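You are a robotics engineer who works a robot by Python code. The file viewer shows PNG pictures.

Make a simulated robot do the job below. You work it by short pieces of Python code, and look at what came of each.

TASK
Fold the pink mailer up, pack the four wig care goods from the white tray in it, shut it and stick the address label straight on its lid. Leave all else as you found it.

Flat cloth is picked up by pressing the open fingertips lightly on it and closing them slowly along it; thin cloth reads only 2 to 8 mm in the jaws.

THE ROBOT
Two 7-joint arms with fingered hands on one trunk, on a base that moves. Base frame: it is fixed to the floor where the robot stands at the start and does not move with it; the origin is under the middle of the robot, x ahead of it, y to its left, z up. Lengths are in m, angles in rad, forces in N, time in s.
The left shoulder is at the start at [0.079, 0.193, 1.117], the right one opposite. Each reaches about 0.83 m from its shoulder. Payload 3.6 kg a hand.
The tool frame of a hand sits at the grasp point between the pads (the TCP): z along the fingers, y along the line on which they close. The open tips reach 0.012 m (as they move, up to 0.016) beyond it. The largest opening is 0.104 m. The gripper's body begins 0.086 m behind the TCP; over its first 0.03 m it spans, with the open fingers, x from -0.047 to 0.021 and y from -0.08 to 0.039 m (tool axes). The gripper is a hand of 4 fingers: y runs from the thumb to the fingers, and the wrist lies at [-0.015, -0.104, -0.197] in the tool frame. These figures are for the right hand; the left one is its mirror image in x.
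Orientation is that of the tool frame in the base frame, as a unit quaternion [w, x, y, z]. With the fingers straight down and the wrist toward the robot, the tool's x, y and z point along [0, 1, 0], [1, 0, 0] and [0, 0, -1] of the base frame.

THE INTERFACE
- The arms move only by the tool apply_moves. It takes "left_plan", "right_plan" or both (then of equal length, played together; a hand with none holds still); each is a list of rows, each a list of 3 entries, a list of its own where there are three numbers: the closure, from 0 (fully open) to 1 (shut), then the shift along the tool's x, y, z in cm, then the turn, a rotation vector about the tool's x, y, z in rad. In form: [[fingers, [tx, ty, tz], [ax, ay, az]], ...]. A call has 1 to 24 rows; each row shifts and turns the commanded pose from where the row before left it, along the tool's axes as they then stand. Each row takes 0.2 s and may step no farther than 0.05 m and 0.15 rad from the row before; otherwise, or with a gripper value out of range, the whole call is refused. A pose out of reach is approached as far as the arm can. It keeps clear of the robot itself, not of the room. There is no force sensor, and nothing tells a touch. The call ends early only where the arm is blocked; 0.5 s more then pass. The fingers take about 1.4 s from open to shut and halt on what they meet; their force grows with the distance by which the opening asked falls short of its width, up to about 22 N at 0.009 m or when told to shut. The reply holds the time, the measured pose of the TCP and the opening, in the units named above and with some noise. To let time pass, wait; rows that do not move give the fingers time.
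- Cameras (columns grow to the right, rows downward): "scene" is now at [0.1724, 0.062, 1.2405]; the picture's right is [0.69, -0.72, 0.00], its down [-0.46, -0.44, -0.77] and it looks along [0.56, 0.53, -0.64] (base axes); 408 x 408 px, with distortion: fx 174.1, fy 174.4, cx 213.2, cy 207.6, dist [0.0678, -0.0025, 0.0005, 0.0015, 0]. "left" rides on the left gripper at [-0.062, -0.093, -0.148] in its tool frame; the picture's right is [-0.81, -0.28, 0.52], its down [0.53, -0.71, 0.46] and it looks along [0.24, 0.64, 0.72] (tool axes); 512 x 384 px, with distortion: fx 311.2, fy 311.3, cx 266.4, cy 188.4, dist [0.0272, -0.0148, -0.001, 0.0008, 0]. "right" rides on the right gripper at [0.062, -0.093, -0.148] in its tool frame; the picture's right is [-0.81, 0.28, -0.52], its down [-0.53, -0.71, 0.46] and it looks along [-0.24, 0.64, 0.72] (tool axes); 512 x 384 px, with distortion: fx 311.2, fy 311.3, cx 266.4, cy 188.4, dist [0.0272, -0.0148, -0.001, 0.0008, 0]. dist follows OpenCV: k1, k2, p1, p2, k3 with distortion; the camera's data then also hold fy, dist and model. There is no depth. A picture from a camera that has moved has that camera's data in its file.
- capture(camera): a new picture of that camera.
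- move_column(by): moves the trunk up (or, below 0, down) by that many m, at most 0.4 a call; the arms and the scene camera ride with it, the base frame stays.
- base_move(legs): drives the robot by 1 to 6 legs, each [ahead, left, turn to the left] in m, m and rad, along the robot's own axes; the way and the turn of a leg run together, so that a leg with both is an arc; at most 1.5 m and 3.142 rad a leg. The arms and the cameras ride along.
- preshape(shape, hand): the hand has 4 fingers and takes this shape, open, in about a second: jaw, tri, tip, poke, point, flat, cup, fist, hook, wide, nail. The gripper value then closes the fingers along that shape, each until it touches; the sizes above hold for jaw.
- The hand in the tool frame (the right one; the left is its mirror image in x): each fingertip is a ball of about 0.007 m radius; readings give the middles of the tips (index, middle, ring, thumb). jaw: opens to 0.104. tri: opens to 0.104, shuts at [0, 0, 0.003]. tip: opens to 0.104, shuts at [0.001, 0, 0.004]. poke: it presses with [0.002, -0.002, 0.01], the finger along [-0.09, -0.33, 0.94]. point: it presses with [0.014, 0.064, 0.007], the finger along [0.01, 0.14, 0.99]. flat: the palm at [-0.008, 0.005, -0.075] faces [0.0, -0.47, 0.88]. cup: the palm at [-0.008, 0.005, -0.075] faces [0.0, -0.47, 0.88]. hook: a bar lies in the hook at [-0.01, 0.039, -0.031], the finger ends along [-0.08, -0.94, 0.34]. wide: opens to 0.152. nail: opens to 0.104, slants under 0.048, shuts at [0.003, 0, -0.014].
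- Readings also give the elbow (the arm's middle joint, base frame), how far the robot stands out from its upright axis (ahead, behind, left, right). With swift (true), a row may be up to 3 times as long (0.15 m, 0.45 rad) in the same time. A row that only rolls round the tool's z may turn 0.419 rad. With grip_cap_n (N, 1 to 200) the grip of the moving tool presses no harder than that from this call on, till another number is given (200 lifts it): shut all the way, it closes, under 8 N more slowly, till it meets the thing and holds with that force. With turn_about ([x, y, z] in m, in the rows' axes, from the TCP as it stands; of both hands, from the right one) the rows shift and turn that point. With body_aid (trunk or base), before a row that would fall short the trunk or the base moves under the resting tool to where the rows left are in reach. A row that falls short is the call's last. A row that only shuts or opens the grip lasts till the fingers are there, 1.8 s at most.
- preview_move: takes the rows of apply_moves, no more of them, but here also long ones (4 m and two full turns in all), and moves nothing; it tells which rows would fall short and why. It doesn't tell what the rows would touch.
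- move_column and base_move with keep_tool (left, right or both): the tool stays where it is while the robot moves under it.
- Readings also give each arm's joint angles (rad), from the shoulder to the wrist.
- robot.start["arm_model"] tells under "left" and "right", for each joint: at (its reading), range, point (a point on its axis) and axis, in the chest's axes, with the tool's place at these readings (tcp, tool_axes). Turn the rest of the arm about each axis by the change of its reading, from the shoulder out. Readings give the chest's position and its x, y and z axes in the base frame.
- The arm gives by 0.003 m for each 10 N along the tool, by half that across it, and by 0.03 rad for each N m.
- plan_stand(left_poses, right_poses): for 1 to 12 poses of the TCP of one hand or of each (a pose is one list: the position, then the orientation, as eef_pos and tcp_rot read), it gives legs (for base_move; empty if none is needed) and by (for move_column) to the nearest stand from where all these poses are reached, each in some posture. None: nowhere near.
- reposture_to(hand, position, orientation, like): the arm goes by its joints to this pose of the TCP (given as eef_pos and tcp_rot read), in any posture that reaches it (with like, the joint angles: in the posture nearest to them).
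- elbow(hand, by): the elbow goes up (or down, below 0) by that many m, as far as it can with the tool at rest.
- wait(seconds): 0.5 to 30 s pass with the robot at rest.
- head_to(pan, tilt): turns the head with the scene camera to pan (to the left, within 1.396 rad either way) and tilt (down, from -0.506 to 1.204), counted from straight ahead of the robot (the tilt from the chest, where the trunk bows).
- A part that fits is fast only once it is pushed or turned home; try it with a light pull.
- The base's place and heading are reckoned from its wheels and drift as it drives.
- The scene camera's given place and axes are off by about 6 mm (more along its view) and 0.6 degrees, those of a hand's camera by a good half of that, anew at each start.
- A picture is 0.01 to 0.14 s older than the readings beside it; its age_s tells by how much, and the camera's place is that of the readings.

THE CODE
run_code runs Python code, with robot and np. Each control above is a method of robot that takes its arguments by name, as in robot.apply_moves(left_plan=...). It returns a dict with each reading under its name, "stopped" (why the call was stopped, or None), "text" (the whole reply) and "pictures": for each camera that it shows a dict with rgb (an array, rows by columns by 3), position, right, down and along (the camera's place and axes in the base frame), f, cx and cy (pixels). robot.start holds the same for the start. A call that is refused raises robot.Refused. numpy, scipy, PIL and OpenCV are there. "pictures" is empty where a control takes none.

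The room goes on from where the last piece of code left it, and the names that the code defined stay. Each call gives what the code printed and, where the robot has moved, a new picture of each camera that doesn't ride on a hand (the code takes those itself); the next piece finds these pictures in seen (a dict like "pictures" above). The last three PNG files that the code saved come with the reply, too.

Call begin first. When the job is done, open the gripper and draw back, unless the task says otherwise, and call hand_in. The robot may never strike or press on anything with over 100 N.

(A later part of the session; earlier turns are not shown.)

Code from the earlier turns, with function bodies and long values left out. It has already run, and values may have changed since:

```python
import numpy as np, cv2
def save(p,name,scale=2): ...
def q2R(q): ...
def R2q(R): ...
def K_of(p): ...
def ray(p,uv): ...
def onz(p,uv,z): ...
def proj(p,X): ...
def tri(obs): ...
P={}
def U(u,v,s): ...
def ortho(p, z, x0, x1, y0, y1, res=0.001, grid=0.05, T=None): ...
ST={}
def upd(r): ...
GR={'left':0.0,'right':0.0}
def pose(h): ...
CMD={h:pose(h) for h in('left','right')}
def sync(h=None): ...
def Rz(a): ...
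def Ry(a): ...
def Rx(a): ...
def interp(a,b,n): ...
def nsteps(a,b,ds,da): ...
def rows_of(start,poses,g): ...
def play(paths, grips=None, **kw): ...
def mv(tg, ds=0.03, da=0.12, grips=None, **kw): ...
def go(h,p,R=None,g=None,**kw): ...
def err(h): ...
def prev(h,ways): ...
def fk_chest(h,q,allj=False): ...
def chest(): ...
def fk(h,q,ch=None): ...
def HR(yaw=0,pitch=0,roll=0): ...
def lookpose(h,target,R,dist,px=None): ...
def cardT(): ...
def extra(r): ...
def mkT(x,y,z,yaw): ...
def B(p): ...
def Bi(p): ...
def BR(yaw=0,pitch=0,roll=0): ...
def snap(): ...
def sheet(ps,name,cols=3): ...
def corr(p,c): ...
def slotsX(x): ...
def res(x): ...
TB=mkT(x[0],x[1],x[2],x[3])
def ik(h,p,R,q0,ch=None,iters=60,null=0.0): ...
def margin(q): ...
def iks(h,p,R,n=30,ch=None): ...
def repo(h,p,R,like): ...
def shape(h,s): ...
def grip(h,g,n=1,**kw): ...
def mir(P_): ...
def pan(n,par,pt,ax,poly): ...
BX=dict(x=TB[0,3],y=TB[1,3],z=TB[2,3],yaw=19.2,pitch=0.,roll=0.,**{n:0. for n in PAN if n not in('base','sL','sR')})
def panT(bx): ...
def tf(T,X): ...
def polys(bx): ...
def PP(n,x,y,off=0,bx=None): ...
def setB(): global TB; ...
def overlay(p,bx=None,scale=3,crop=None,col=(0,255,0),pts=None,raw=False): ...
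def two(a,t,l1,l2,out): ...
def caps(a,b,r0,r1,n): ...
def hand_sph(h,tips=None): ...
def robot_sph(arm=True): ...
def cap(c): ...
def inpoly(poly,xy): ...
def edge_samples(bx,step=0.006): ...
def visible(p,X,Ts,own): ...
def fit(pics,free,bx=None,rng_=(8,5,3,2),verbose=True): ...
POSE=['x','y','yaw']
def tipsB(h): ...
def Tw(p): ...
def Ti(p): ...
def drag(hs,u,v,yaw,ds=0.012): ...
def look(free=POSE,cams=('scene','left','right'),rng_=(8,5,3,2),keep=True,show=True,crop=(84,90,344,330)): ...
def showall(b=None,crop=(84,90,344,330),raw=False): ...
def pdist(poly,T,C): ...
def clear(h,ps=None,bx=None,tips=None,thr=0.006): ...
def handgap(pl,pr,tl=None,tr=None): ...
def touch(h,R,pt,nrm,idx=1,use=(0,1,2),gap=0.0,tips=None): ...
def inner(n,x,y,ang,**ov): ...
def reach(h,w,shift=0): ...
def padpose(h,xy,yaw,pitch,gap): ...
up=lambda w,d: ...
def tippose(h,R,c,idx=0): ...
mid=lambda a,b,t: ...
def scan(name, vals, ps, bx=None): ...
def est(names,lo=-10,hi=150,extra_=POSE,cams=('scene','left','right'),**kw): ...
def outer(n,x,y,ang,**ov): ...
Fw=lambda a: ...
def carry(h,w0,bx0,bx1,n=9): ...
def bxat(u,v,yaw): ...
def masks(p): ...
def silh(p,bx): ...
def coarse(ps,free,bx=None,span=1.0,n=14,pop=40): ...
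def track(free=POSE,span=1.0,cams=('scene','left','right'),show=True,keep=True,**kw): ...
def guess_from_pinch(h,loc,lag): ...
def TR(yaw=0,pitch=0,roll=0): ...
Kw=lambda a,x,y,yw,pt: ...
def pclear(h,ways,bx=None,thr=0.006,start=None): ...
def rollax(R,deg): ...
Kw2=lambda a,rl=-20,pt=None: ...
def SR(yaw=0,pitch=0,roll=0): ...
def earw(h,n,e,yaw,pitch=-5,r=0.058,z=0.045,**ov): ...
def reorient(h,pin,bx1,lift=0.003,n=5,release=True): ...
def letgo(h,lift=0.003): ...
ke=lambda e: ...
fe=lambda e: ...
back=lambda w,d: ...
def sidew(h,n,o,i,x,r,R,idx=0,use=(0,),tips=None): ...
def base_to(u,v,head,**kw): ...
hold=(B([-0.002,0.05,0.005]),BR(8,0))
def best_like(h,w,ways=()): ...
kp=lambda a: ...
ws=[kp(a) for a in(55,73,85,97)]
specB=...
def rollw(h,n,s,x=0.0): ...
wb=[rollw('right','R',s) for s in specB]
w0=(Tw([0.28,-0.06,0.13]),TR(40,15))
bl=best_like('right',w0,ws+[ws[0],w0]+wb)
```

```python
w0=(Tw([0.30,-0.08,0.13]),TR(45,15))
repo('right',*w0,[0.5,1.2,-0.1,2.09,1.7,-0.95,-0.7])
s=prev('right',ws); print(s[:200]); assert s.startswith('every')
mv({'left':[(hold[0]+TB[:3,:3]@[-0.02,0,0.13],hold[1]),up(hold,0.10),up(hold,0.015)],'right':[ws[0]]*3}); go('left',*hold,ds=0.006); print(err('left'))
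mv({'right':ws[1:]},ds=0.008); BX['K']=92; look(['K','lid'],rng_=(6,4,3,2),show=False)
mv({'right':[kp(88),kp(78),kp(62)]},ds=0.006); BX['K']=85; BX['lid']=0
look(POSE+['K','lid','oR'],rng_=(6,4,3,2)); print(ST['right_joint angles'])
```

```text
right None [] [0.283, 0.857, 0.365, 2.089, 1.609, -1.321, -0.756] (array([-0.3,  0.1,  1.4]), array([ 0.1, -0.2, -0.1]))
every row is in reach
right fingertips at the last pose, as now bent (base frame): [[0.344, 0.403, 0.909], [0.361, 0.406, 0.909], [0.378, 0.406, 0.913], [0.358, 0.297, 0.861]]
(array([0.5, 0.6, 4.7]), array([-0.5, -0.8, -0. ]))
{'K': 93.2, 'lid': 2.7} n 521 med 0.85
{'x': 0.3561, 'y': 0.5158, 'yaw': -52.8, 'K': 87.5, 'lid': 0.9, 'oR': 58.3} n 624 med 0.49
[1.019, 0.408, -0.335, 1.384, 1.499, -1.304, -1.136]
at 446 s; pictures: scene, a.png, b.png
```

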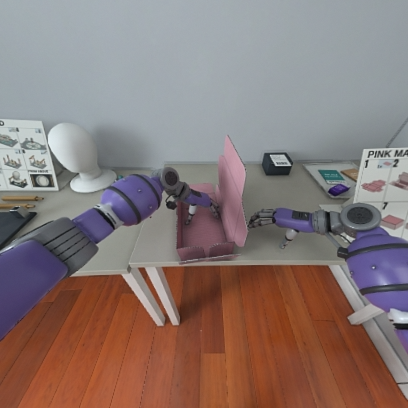

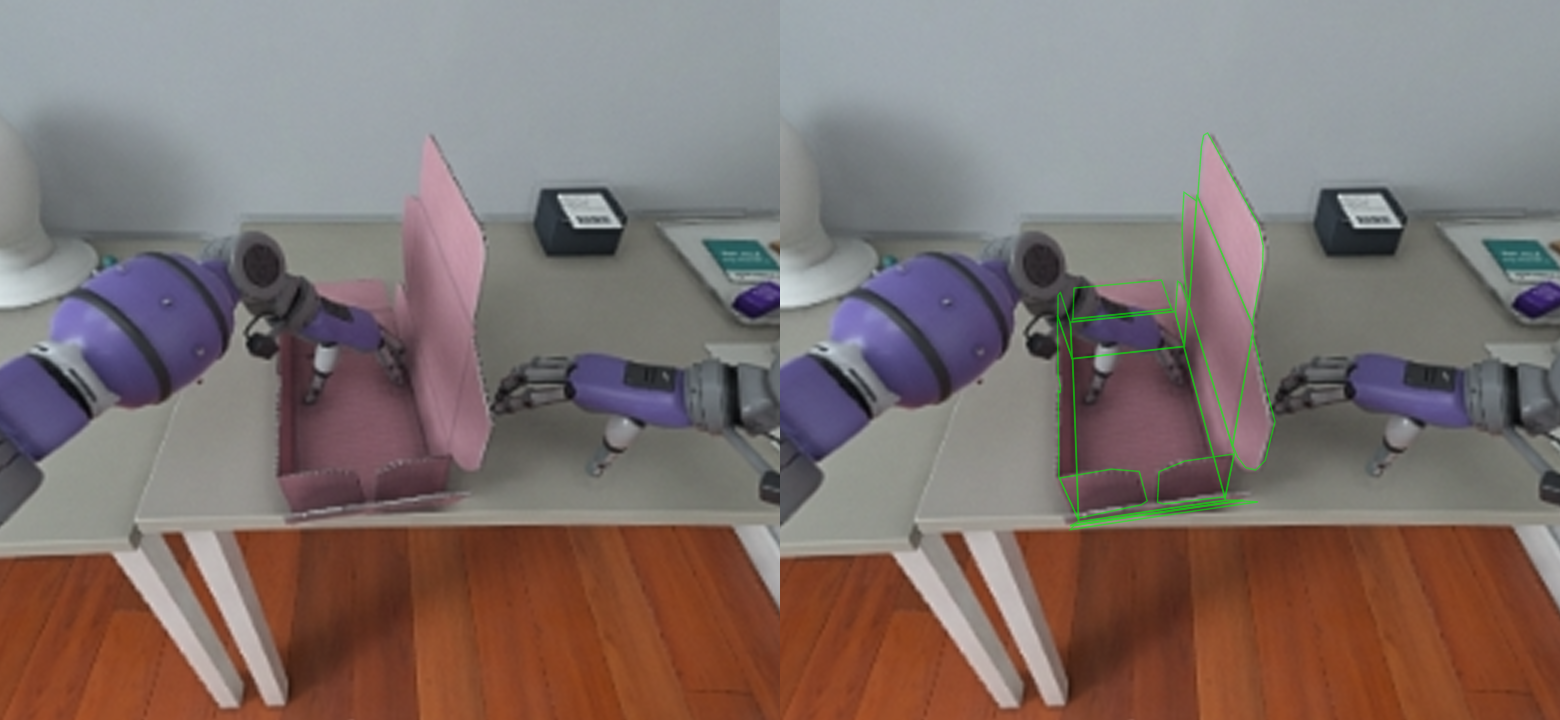

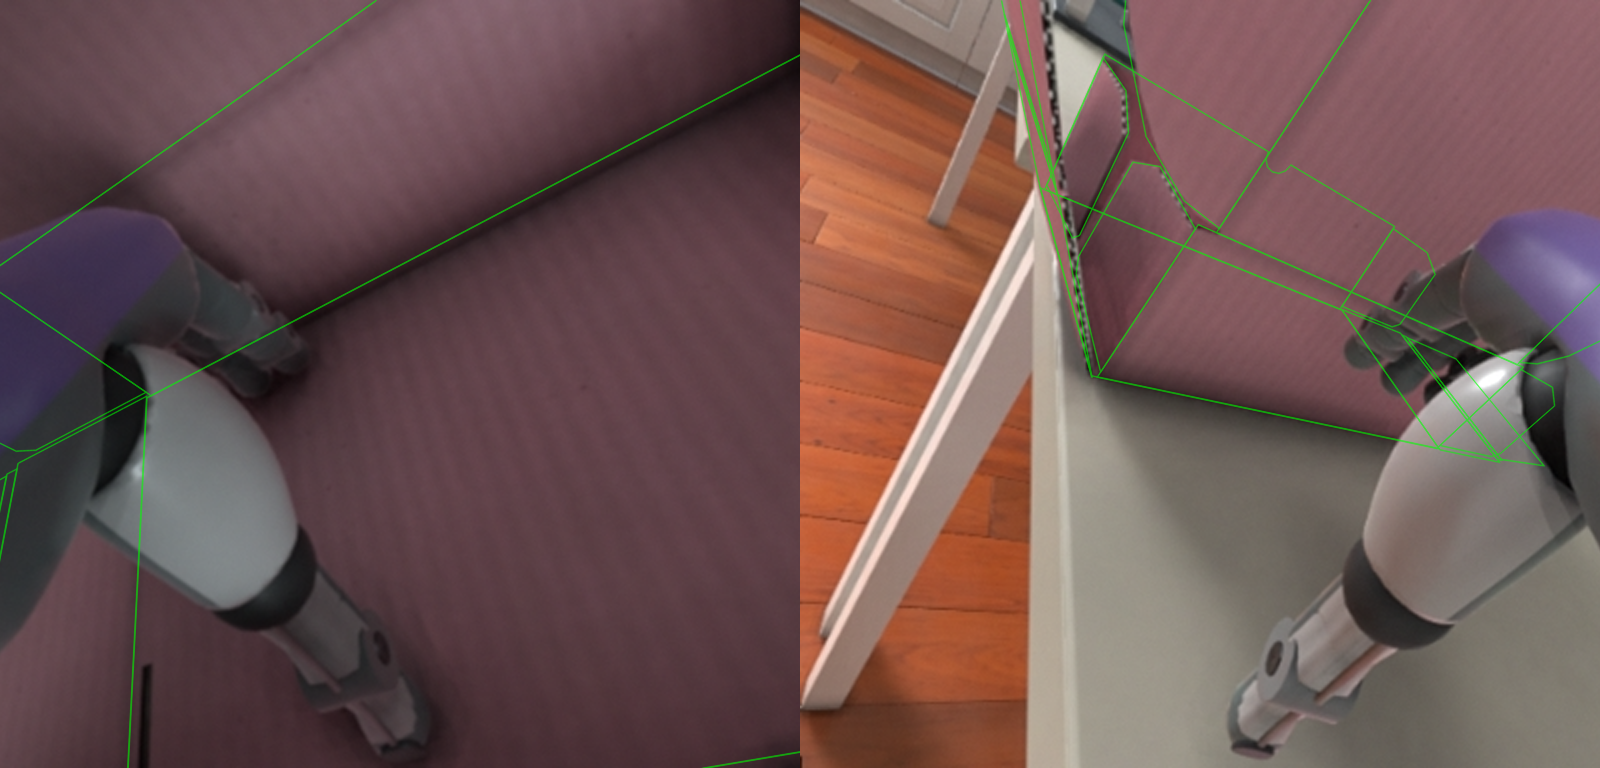

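```python
BX.update(oR=60,K=87,lid=0)
wb=[rollw('right','R',s) for s in specB]
app=[(CMD['right'][0]+TB[:3,:3]@[0.02,-0.16,0.0],SR(35,30)),(wb[0][0]+TB[:3,:3]@[0.12,-0.01,0.0],SR(22,42)),wb[0]]
print(pclear('right',app,thr=0.015),[reach('right',w) for w in app]); print(prev('right',app+wb)[:330])
```

```text
{} [0.344, 0.29, 0.293]
every row is in reach
right fingertips at the last pose, as now bent (base frame): [[0.293, 0.489, 0.853], [0.303, 0.475, 0.851], [0.314, 0.462, 0.855], [0.202, 0.412, 0.86]]
at 446 s; pictures: scene
```

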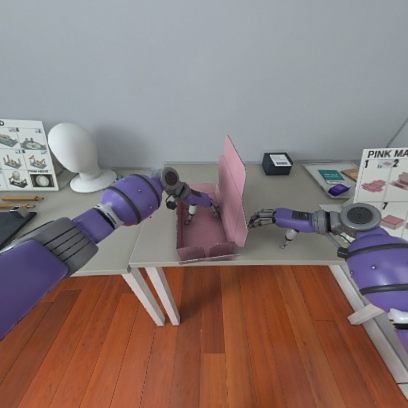

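```python
print(mv({'right':app},ds=0.025),ST['right_joint angles']); print(prev('right',wb)[:100])
print(mv({'right':wb[1:4]},ds=0.01),mv({'right':wb[4:6]},ds=0.005,da=0.06),err('right'),err('left'))
BX.update(oR=91,iR=68); look(POSE+['oR','iR','K'],rng_=(6,4,3,2)); print(ST['right_joint angles'])
```

```text
True [0.41, 0.7, -1.234, 2.318, 1.997, 0.775, -1.801]
every row is in reach
right fingertips at the last pose, as now bent (base frame): [[0.293, 0.489, 0
True True (array([ 0.4,  1. , -0.5]), array([ 0.1, -0.2,  0.3])) (array([2.3, 0.7, 4.8]), array([-0.5, -1.1,  0.2]))
{'x': 0.3526, 'y': 0.5159, 'yaw': -53.3, 'oR': 92.0, 'iR': 67.7, 'K': 87.8} n 456 med 0.35
[0.672, -0.08, -0.771, 2.079, 2.861, 1.391, -2.775]
at 457 s; pictures: scene, a.png, b.png
```

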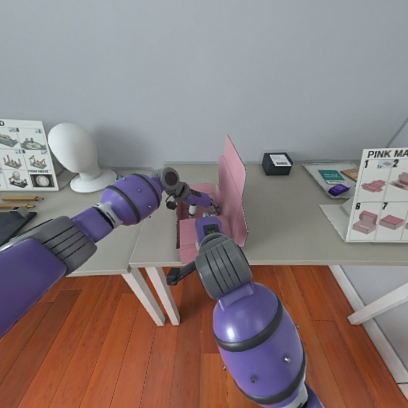

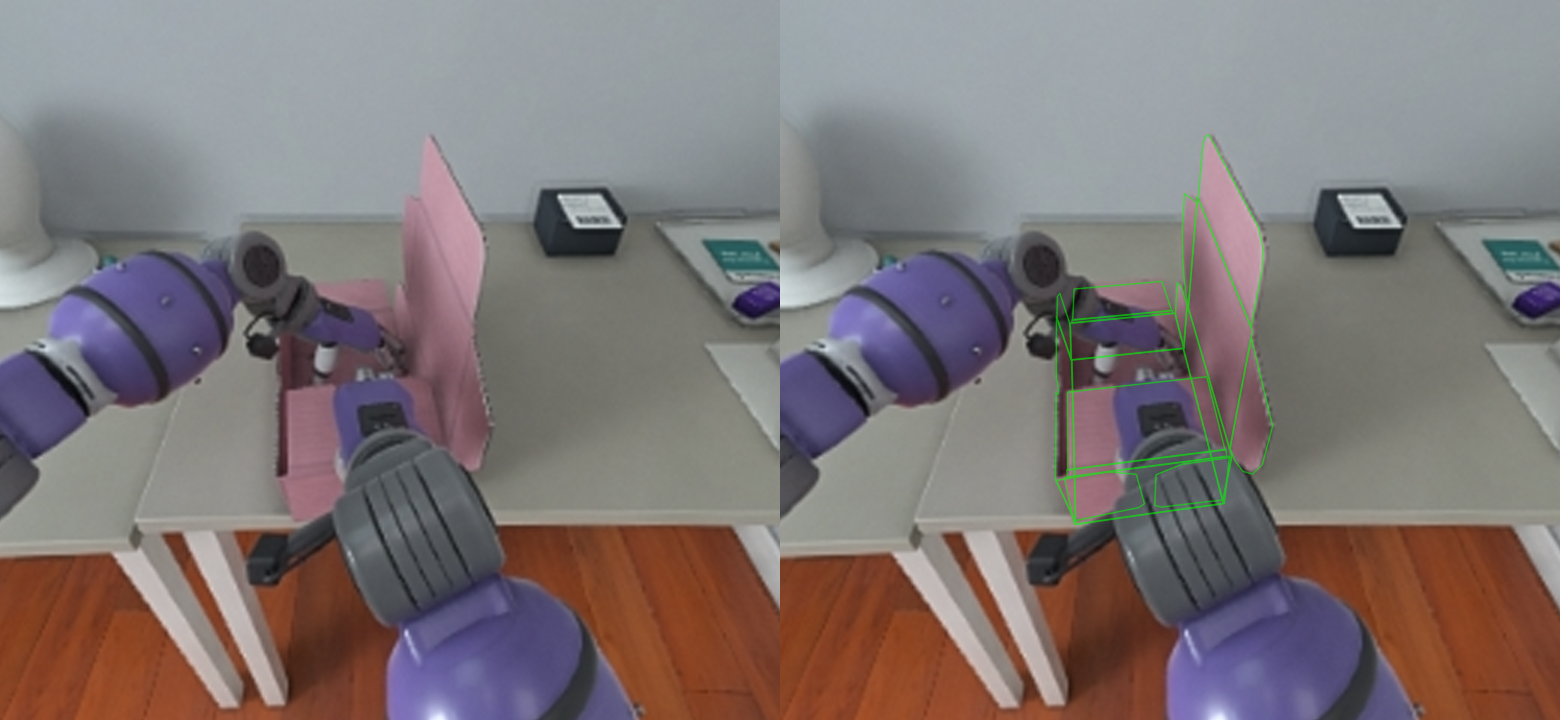

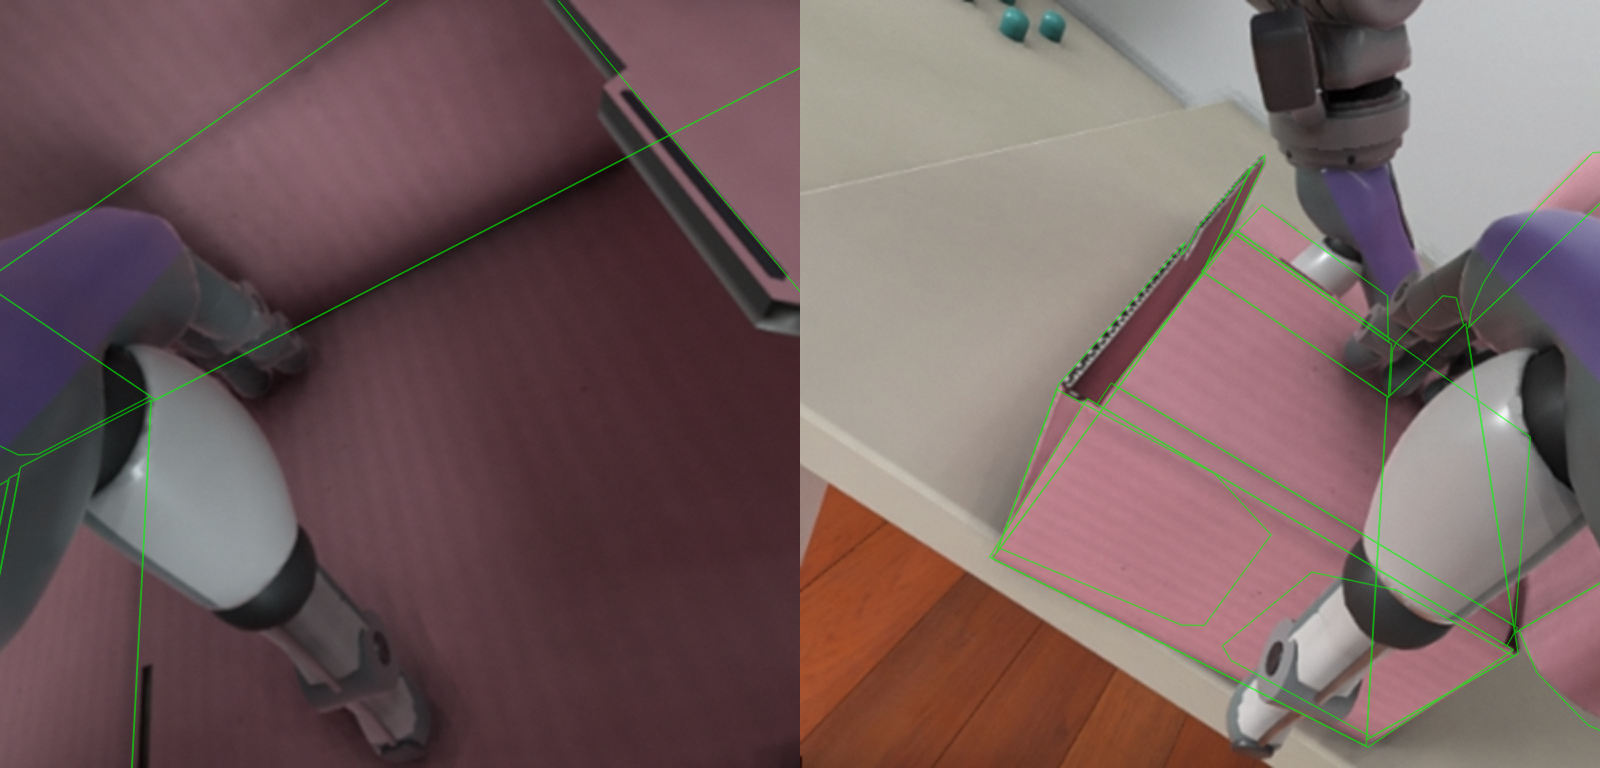

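```python
wb=[rollw('right','R',s) for s in specB]
s=prev('right',wb[6:]); print(s[:250]); assert s.startswith('every')
print(mv({'right':wb[6:]},ds=0.005,da=0.06),err('right'),err('left'))
BX.update(oR=90,iR=130); look(POSE+['oR','iR','K','F'],rng_=(6,4,3,2)); print(ST['right_joint angles'],tipsB('right'))
```

```text
every row is in reach
right fingertips at the last pose, as now bent (base frame): [[0.29, 0.49, 0.854], [0.3, 0.476, 0.852], [0.311, 0.463, 0.856], [0.199, 0.415, 0.86]]
True (array([1.6, 0.5, 1.1]), array([-0.1, -0.3, -0.1])) (array([2.3, 0.8, 4.9]), array([-0.6, -0.9,  0.2]))
{'x': 0.3521, 'y': 0.5173, 'yaw': -53.2, 'oR': 90.7, 'iR': 122.4, 'K': 87.5, 'F': 87.4} n 404 med 0.36
[0.696, -0.339, -0.574, 1.836, 2.857, 1.623, -2.998] [[-0.0158 -0.0639  0.0526]
 [ 0.0029 -0.0632  0.0513]
 [ 0.0184 -0.0638  0.0548]
 [-0.0097 -0.1836  0.0585]]
at 461 s; pictures: scene, a.png, b.png
```

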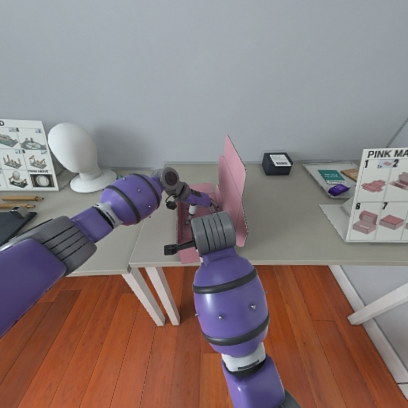

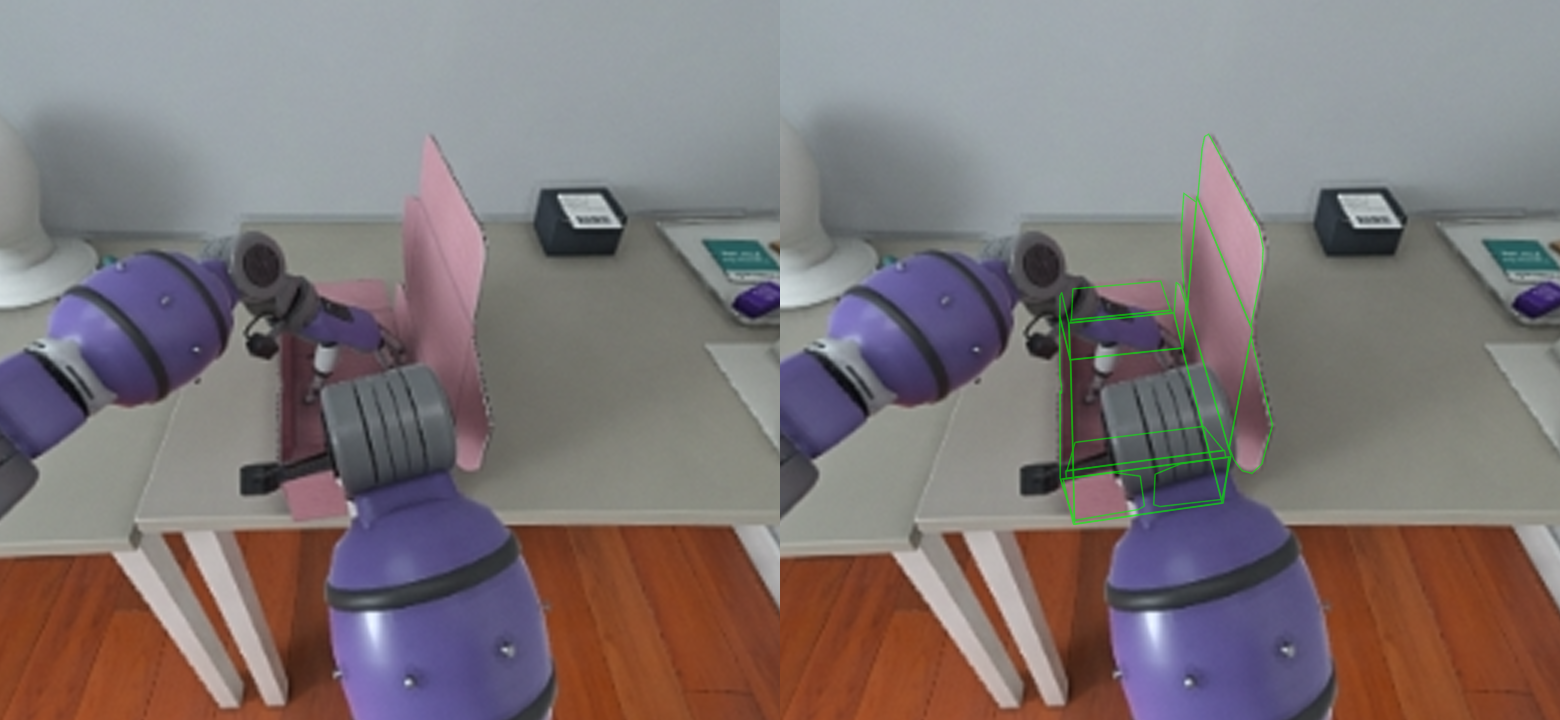

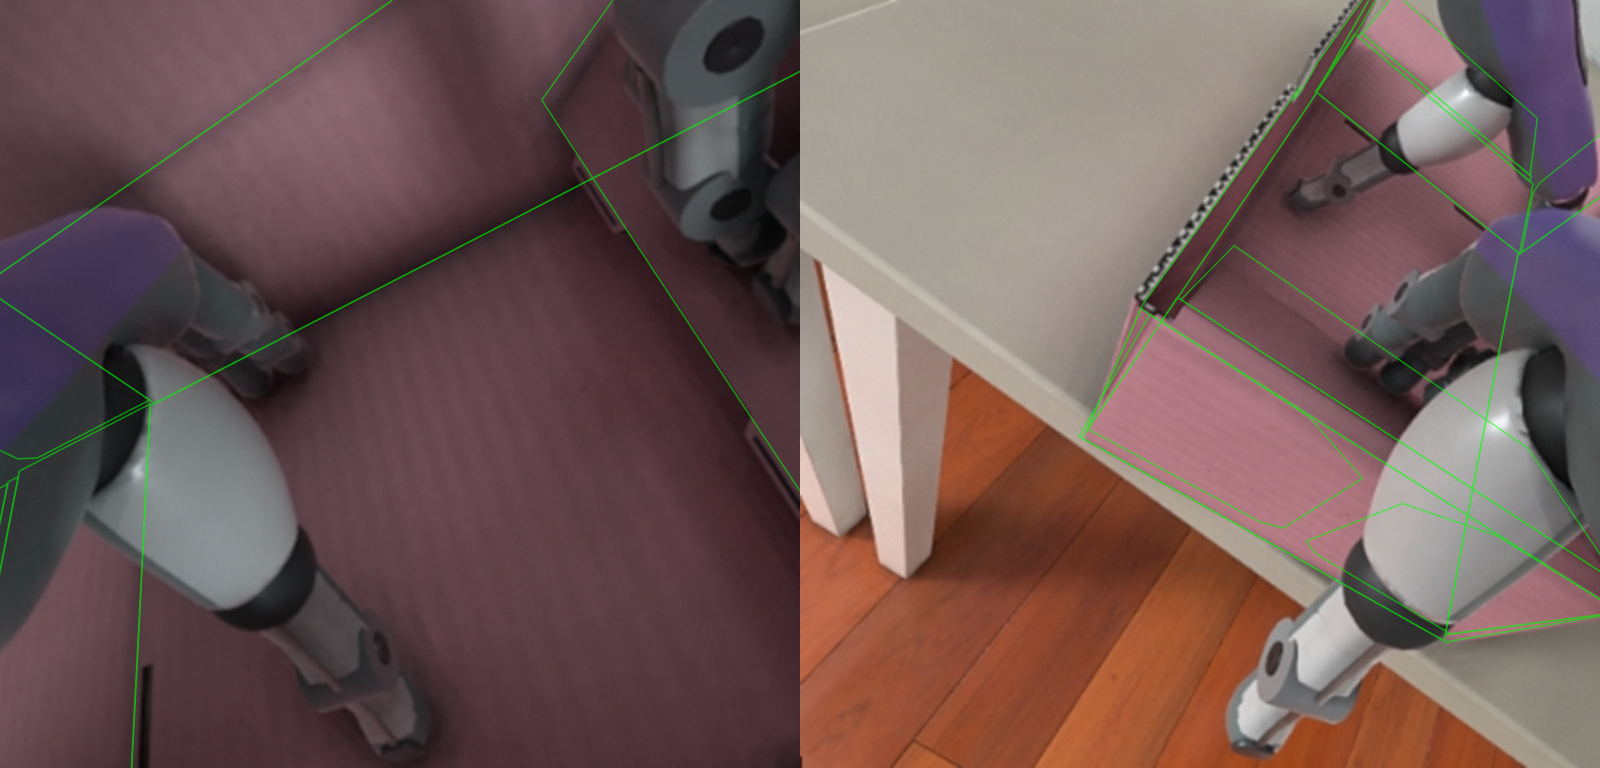

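```python
def squeeze_path(h,sg,R,x0=-0.011,stages=((0.42,0.055),(0.50,0.045),(0.58,0.037),(0.66,0.032),(0.74,0.029),(0.81,0.028),(0.88,0.028))):
    ws=[];gs=[]
    for g,z in stages:
        w=0.118-0.104*g; y=0.1355-w/2
        ws.append((B([x0,sg*y,z]),R)); gs.append(g)
    return ws,gs
for yw,pt in((0,-3),(0,3),(6,3),(10,6)):
    ws,gs=squeeze_path('right',-1,SR(yw,pt)); print(yw,pt,prev('right',ws)[:170].split('\n')[0])
```

```text
0 -3 right hand would fall short: row 1 (row 1: the arm would meet the robot's body; short by 0.013 m and 0.0 rad; another posture of the arm reaches the last pose; with body_
0 3 every row is in reach
6 3 right hand would fall short: row 1 (row 1: joint 5, 7 at its end (1 is at the shoulder); short by 0.023 m and 0.122 rad; another posture of the arm reaches the last pose;
10 6 right hand would fall short: row 1, 2, 3, 4, 5, 6, 7 (row 1: joint 5, 7 at its end (1 is at the shoulder); short by 0.025 m and 0.227 rad; another posture of the arm reac
at 461 s; pictures: scene
```

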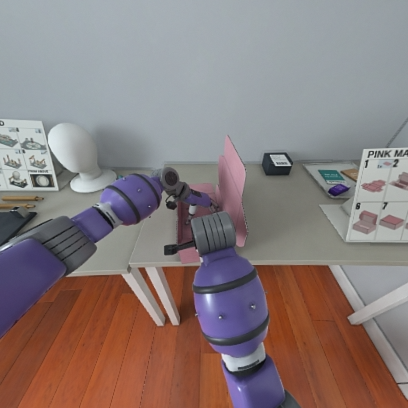

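```python
def mvg(h,ws,gs,per=2,first=5):
    poses=[];G=[];cur=CMD[h];g0=GR[h]
    for k,(w,g) in enumerate(zip(ws,gs)):
        n=max(first if k==0 else per,nsteps(cur,w,0.01,0.08)); poses+=interp(cur,w,n); G+=list(np.linspace(g0,g,n+1)[1:]); cur=w; g0=g
    return play({h:poses},{h:G})
ws,gs=squeeze_path('right',-1,SR(0,3))
print(mvg('right',ws[:4],gs[:4]),err('right'),ST['right_width'])
BX.update(iR=158); look(['oR','iR'],rng_=(6,4,3,2)); print(tipsB('right'))
```

```text
True (array([1.3, 0.2, 0.5]), array([ 0. , -0.6, -0.1])) 0.0746
{'oR': 90.6, 'iR': 158.0} n 409 med 0.4
[[-0.0156 -0.0717  0.0294]
 [ 0.0018 -0.0672  0.0297]
 [ 0.0177 -0.0735  0.0336]
 [-0.0108 -0.146   0.0256]]
at 464 s; pictures: scene, a.png, b.png
```

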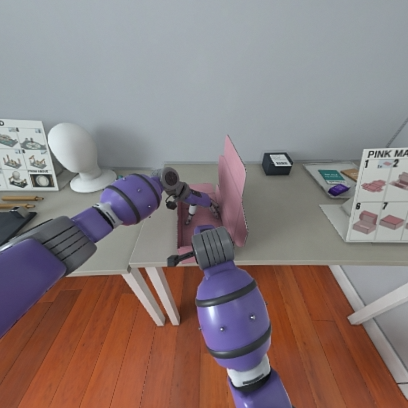

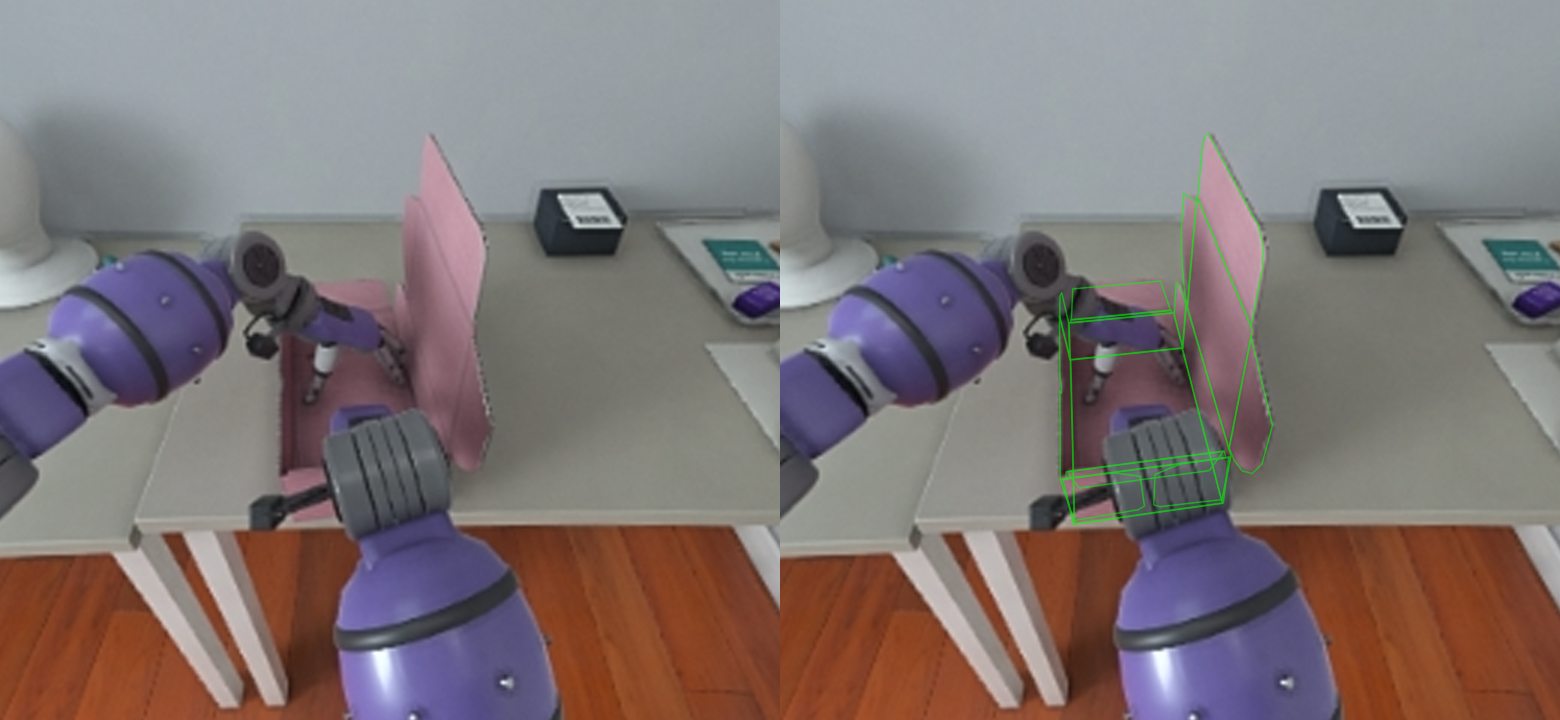

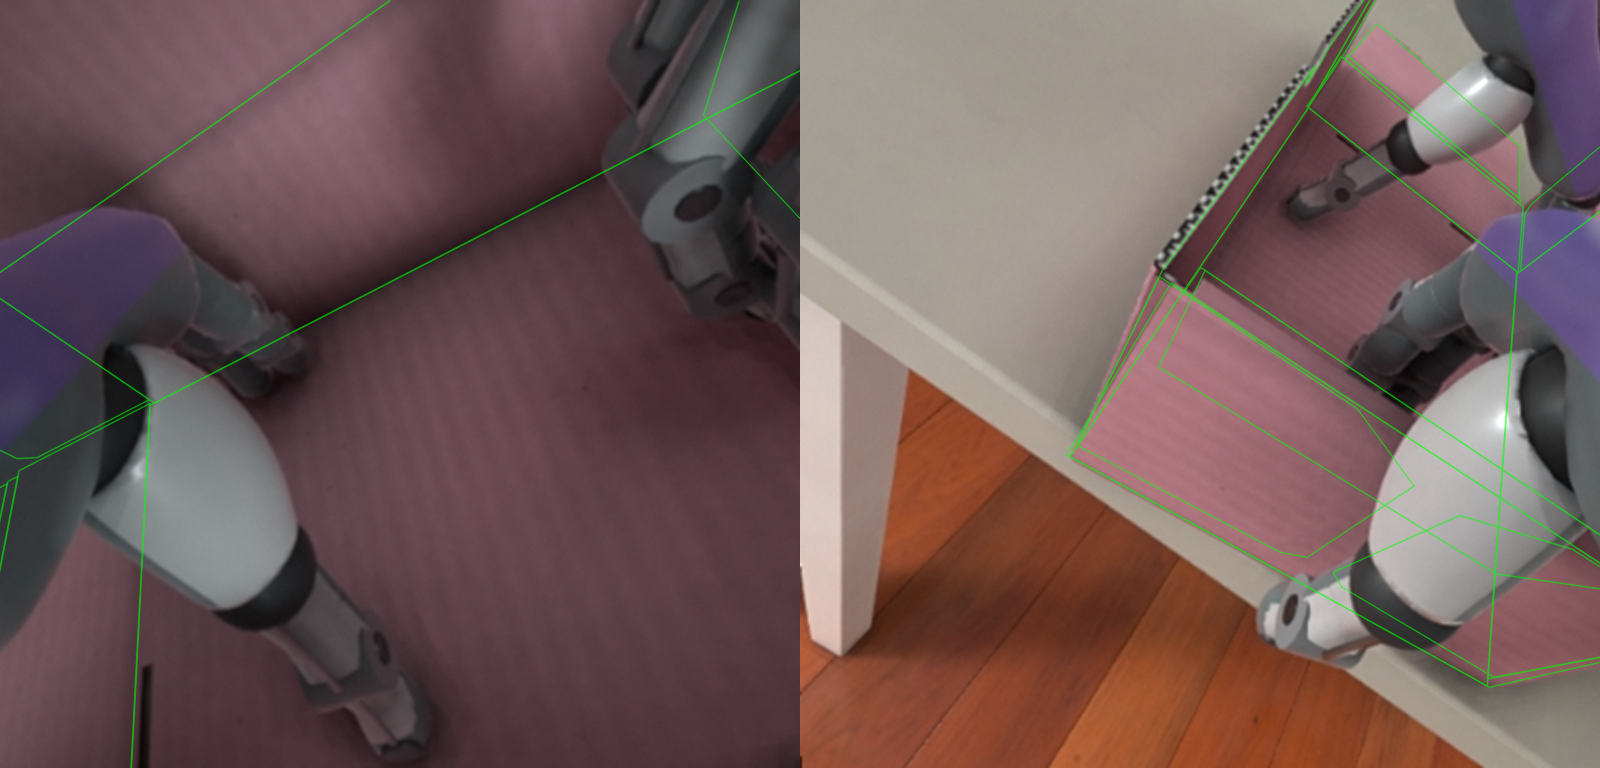

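```python
for i in range(3):
    upd(robot.wait(seconds=0.7)); print(ST['right_width'],tipsB('right')[:,1],err('right')[0],err('left')[0])
P['r']=cap('right'); save(P['r'],'a.png'); print(clear('right',pose('right'),dict(BX,iR=142),thr=0.01))
```

```text
0.0369 [-0.0832 -0.0838 -0.0837 -0.1353] [ 1.3  0.4 -0.2] [2.3 0.7 4.9]
0.0349 [-0.0841 -0.0848 -0.0836 -0.1352] [ 1.5  0.3 -0.2] [2.3 0.7 4.9]
0.0358 [-0.0842 -0.0843 -0.0838 -0.1354] [ 1.3  0.3 -0.4] [2.3 0.8 4.9]
{'feR': ('th', 6), 'oR': ('th', 4), 'iR': ('f0', -7)}
at 468 s; pictures: scene, a.png
```

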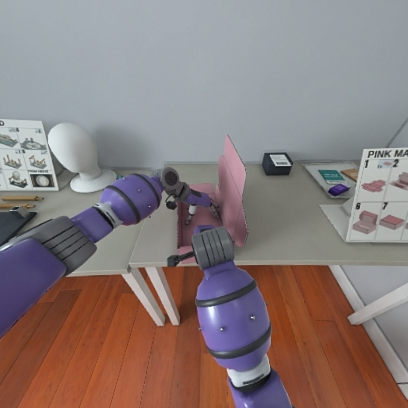

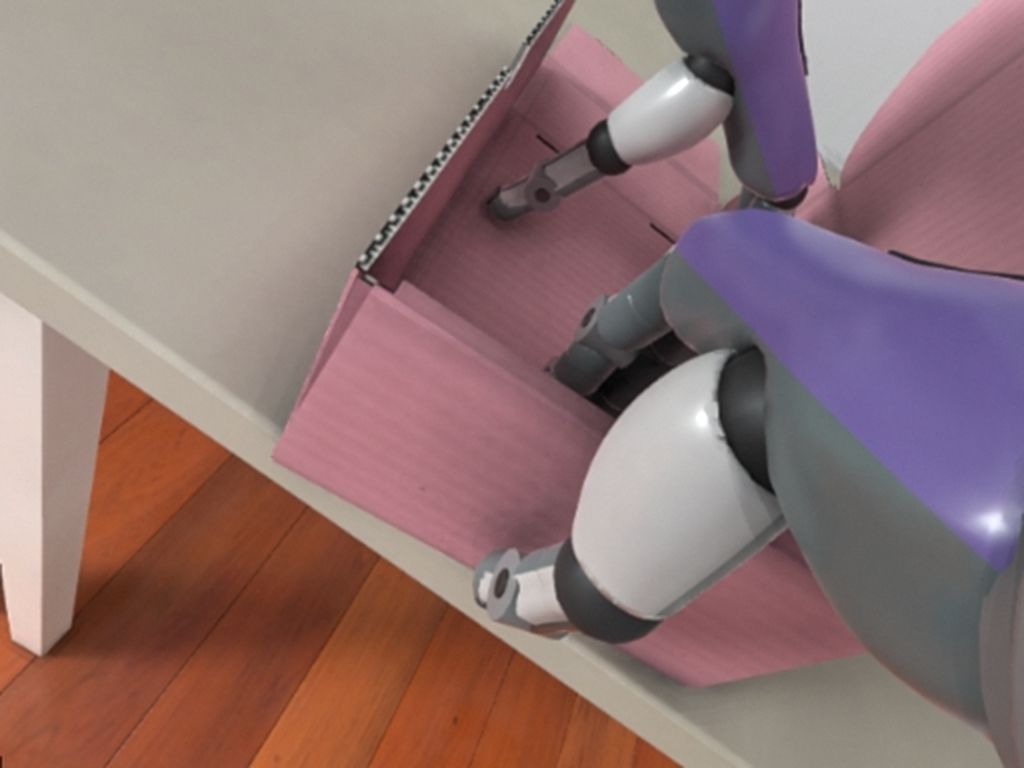

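```python
def settle(h,g,tmax=4.0,tol=0.003):
    t=0;last=None
    while t<tmax:
        w=ST[h+'_width']
        if w<0.104*(1-g)+tol or (last is not None and abs(last-w)<0.0006): break
        last=w; upd(robot.wait(seconds=0.6)); t+=0.6
    return ST[h+'_width']
for w,g in zip(ws[4:],gs[4:]):
    mvg('right',[w],[g],first=3); print(g,settle('right',g),tipsB('right')[:,1],err('right')[0])
grip('right',1.0); print(settle('right',1.0),tipsB('right'),err('right')[0],err('left')[0])
BX.update(iR=180,oR=90); look(POSE+['oR','F','K'],rng_=(4,3,2))
```

```text
0.74 0.0285 [-0.0941 -0.0926 -0.0938 -0.1297] [ 2.1 -0.6  0.3]
0.81 0.0244 [-0.0959 -0.0948 -0.0965 -0.1317] [2.5 0.9 3. ]
0.88 0.023 [-0.1026 -0.1027 -0.1028 -0.1336] [ 1.7 -0.4  3. ]
0.0223 [[-0.0158 -0.1028  0.0272]
 [ 0.0013 -0.1031  0.0292]
 [ 0.0174 -0.1041  0.032 ]
 [-0.0092 -0.1338  0.0286]] [ 1.5 -0.5  2.9] [-0.1  0.8  6. ]
{'x': 0.3474, 'y': 0.5154, 'yaw': -52.9, 'oR': 96.2, 'F': 88.1, 'K': 87.0} n 428 med 0.36
at 474 s; pictures: scene, a.png, b.png
```

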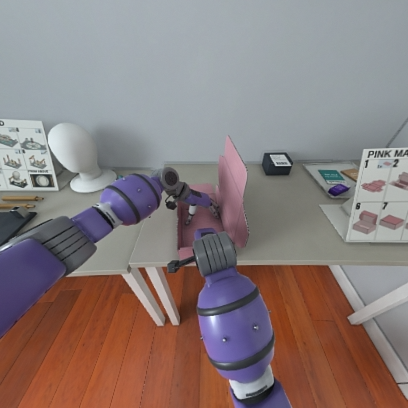

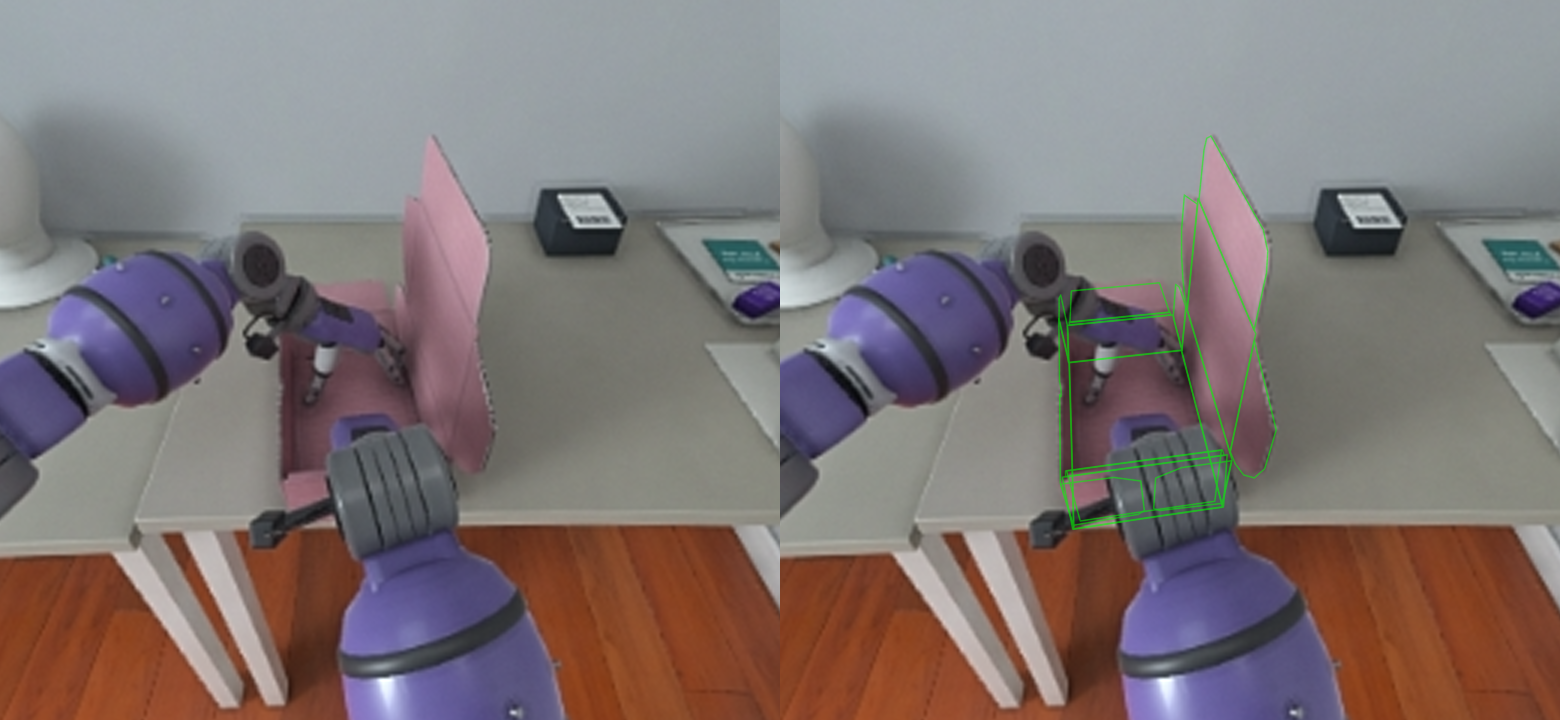

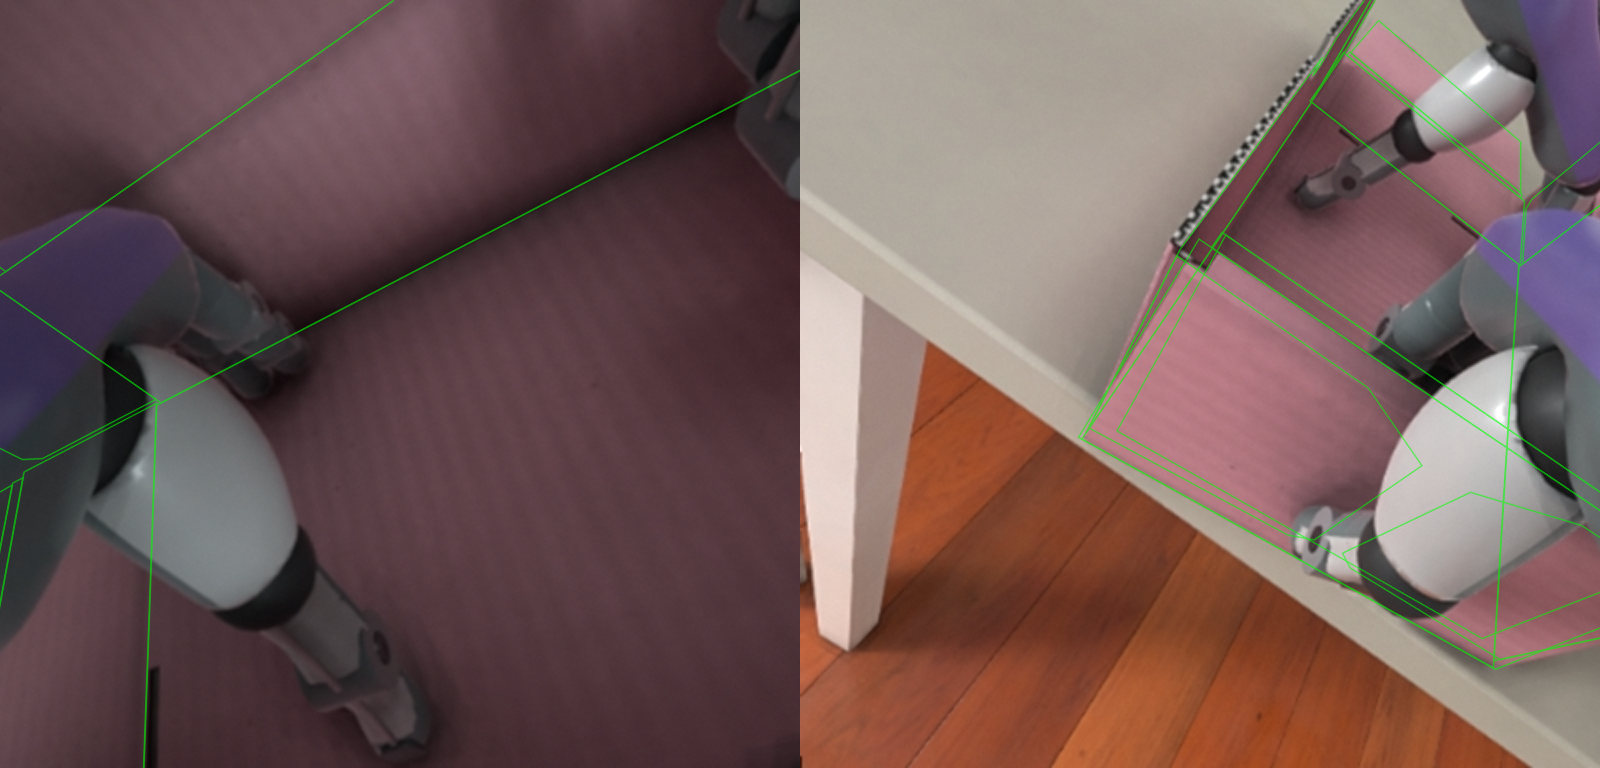

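```python
for dz in(0.003,0.003):
    go('right',*up(CMD['right'],dz),ds=0.002); upd(robot.wait(seconds=0.8)); print(ST['right_width'],tipsB('right')[:,1:].ravel(),err('right')[0],err('left')[0])
look(None)
```

```text
0.0189 [-0.1009  0.0281 -0.1002  0.0277 -0.0992  0.0326 -0.1285  0.0283] [ 1.8 -0.4 -0.6] [-0.1  1.1  6.1]
0.0174 [-0.1051  0.0317 -0.1036  0.0324 -0.1024  0.0358 -0.1279  0.0322] [ 0.8 -0.8 -0.4] [-0.5 -0.1  6.9]
at 478 s; pictures: scene, a.png, b.png
```

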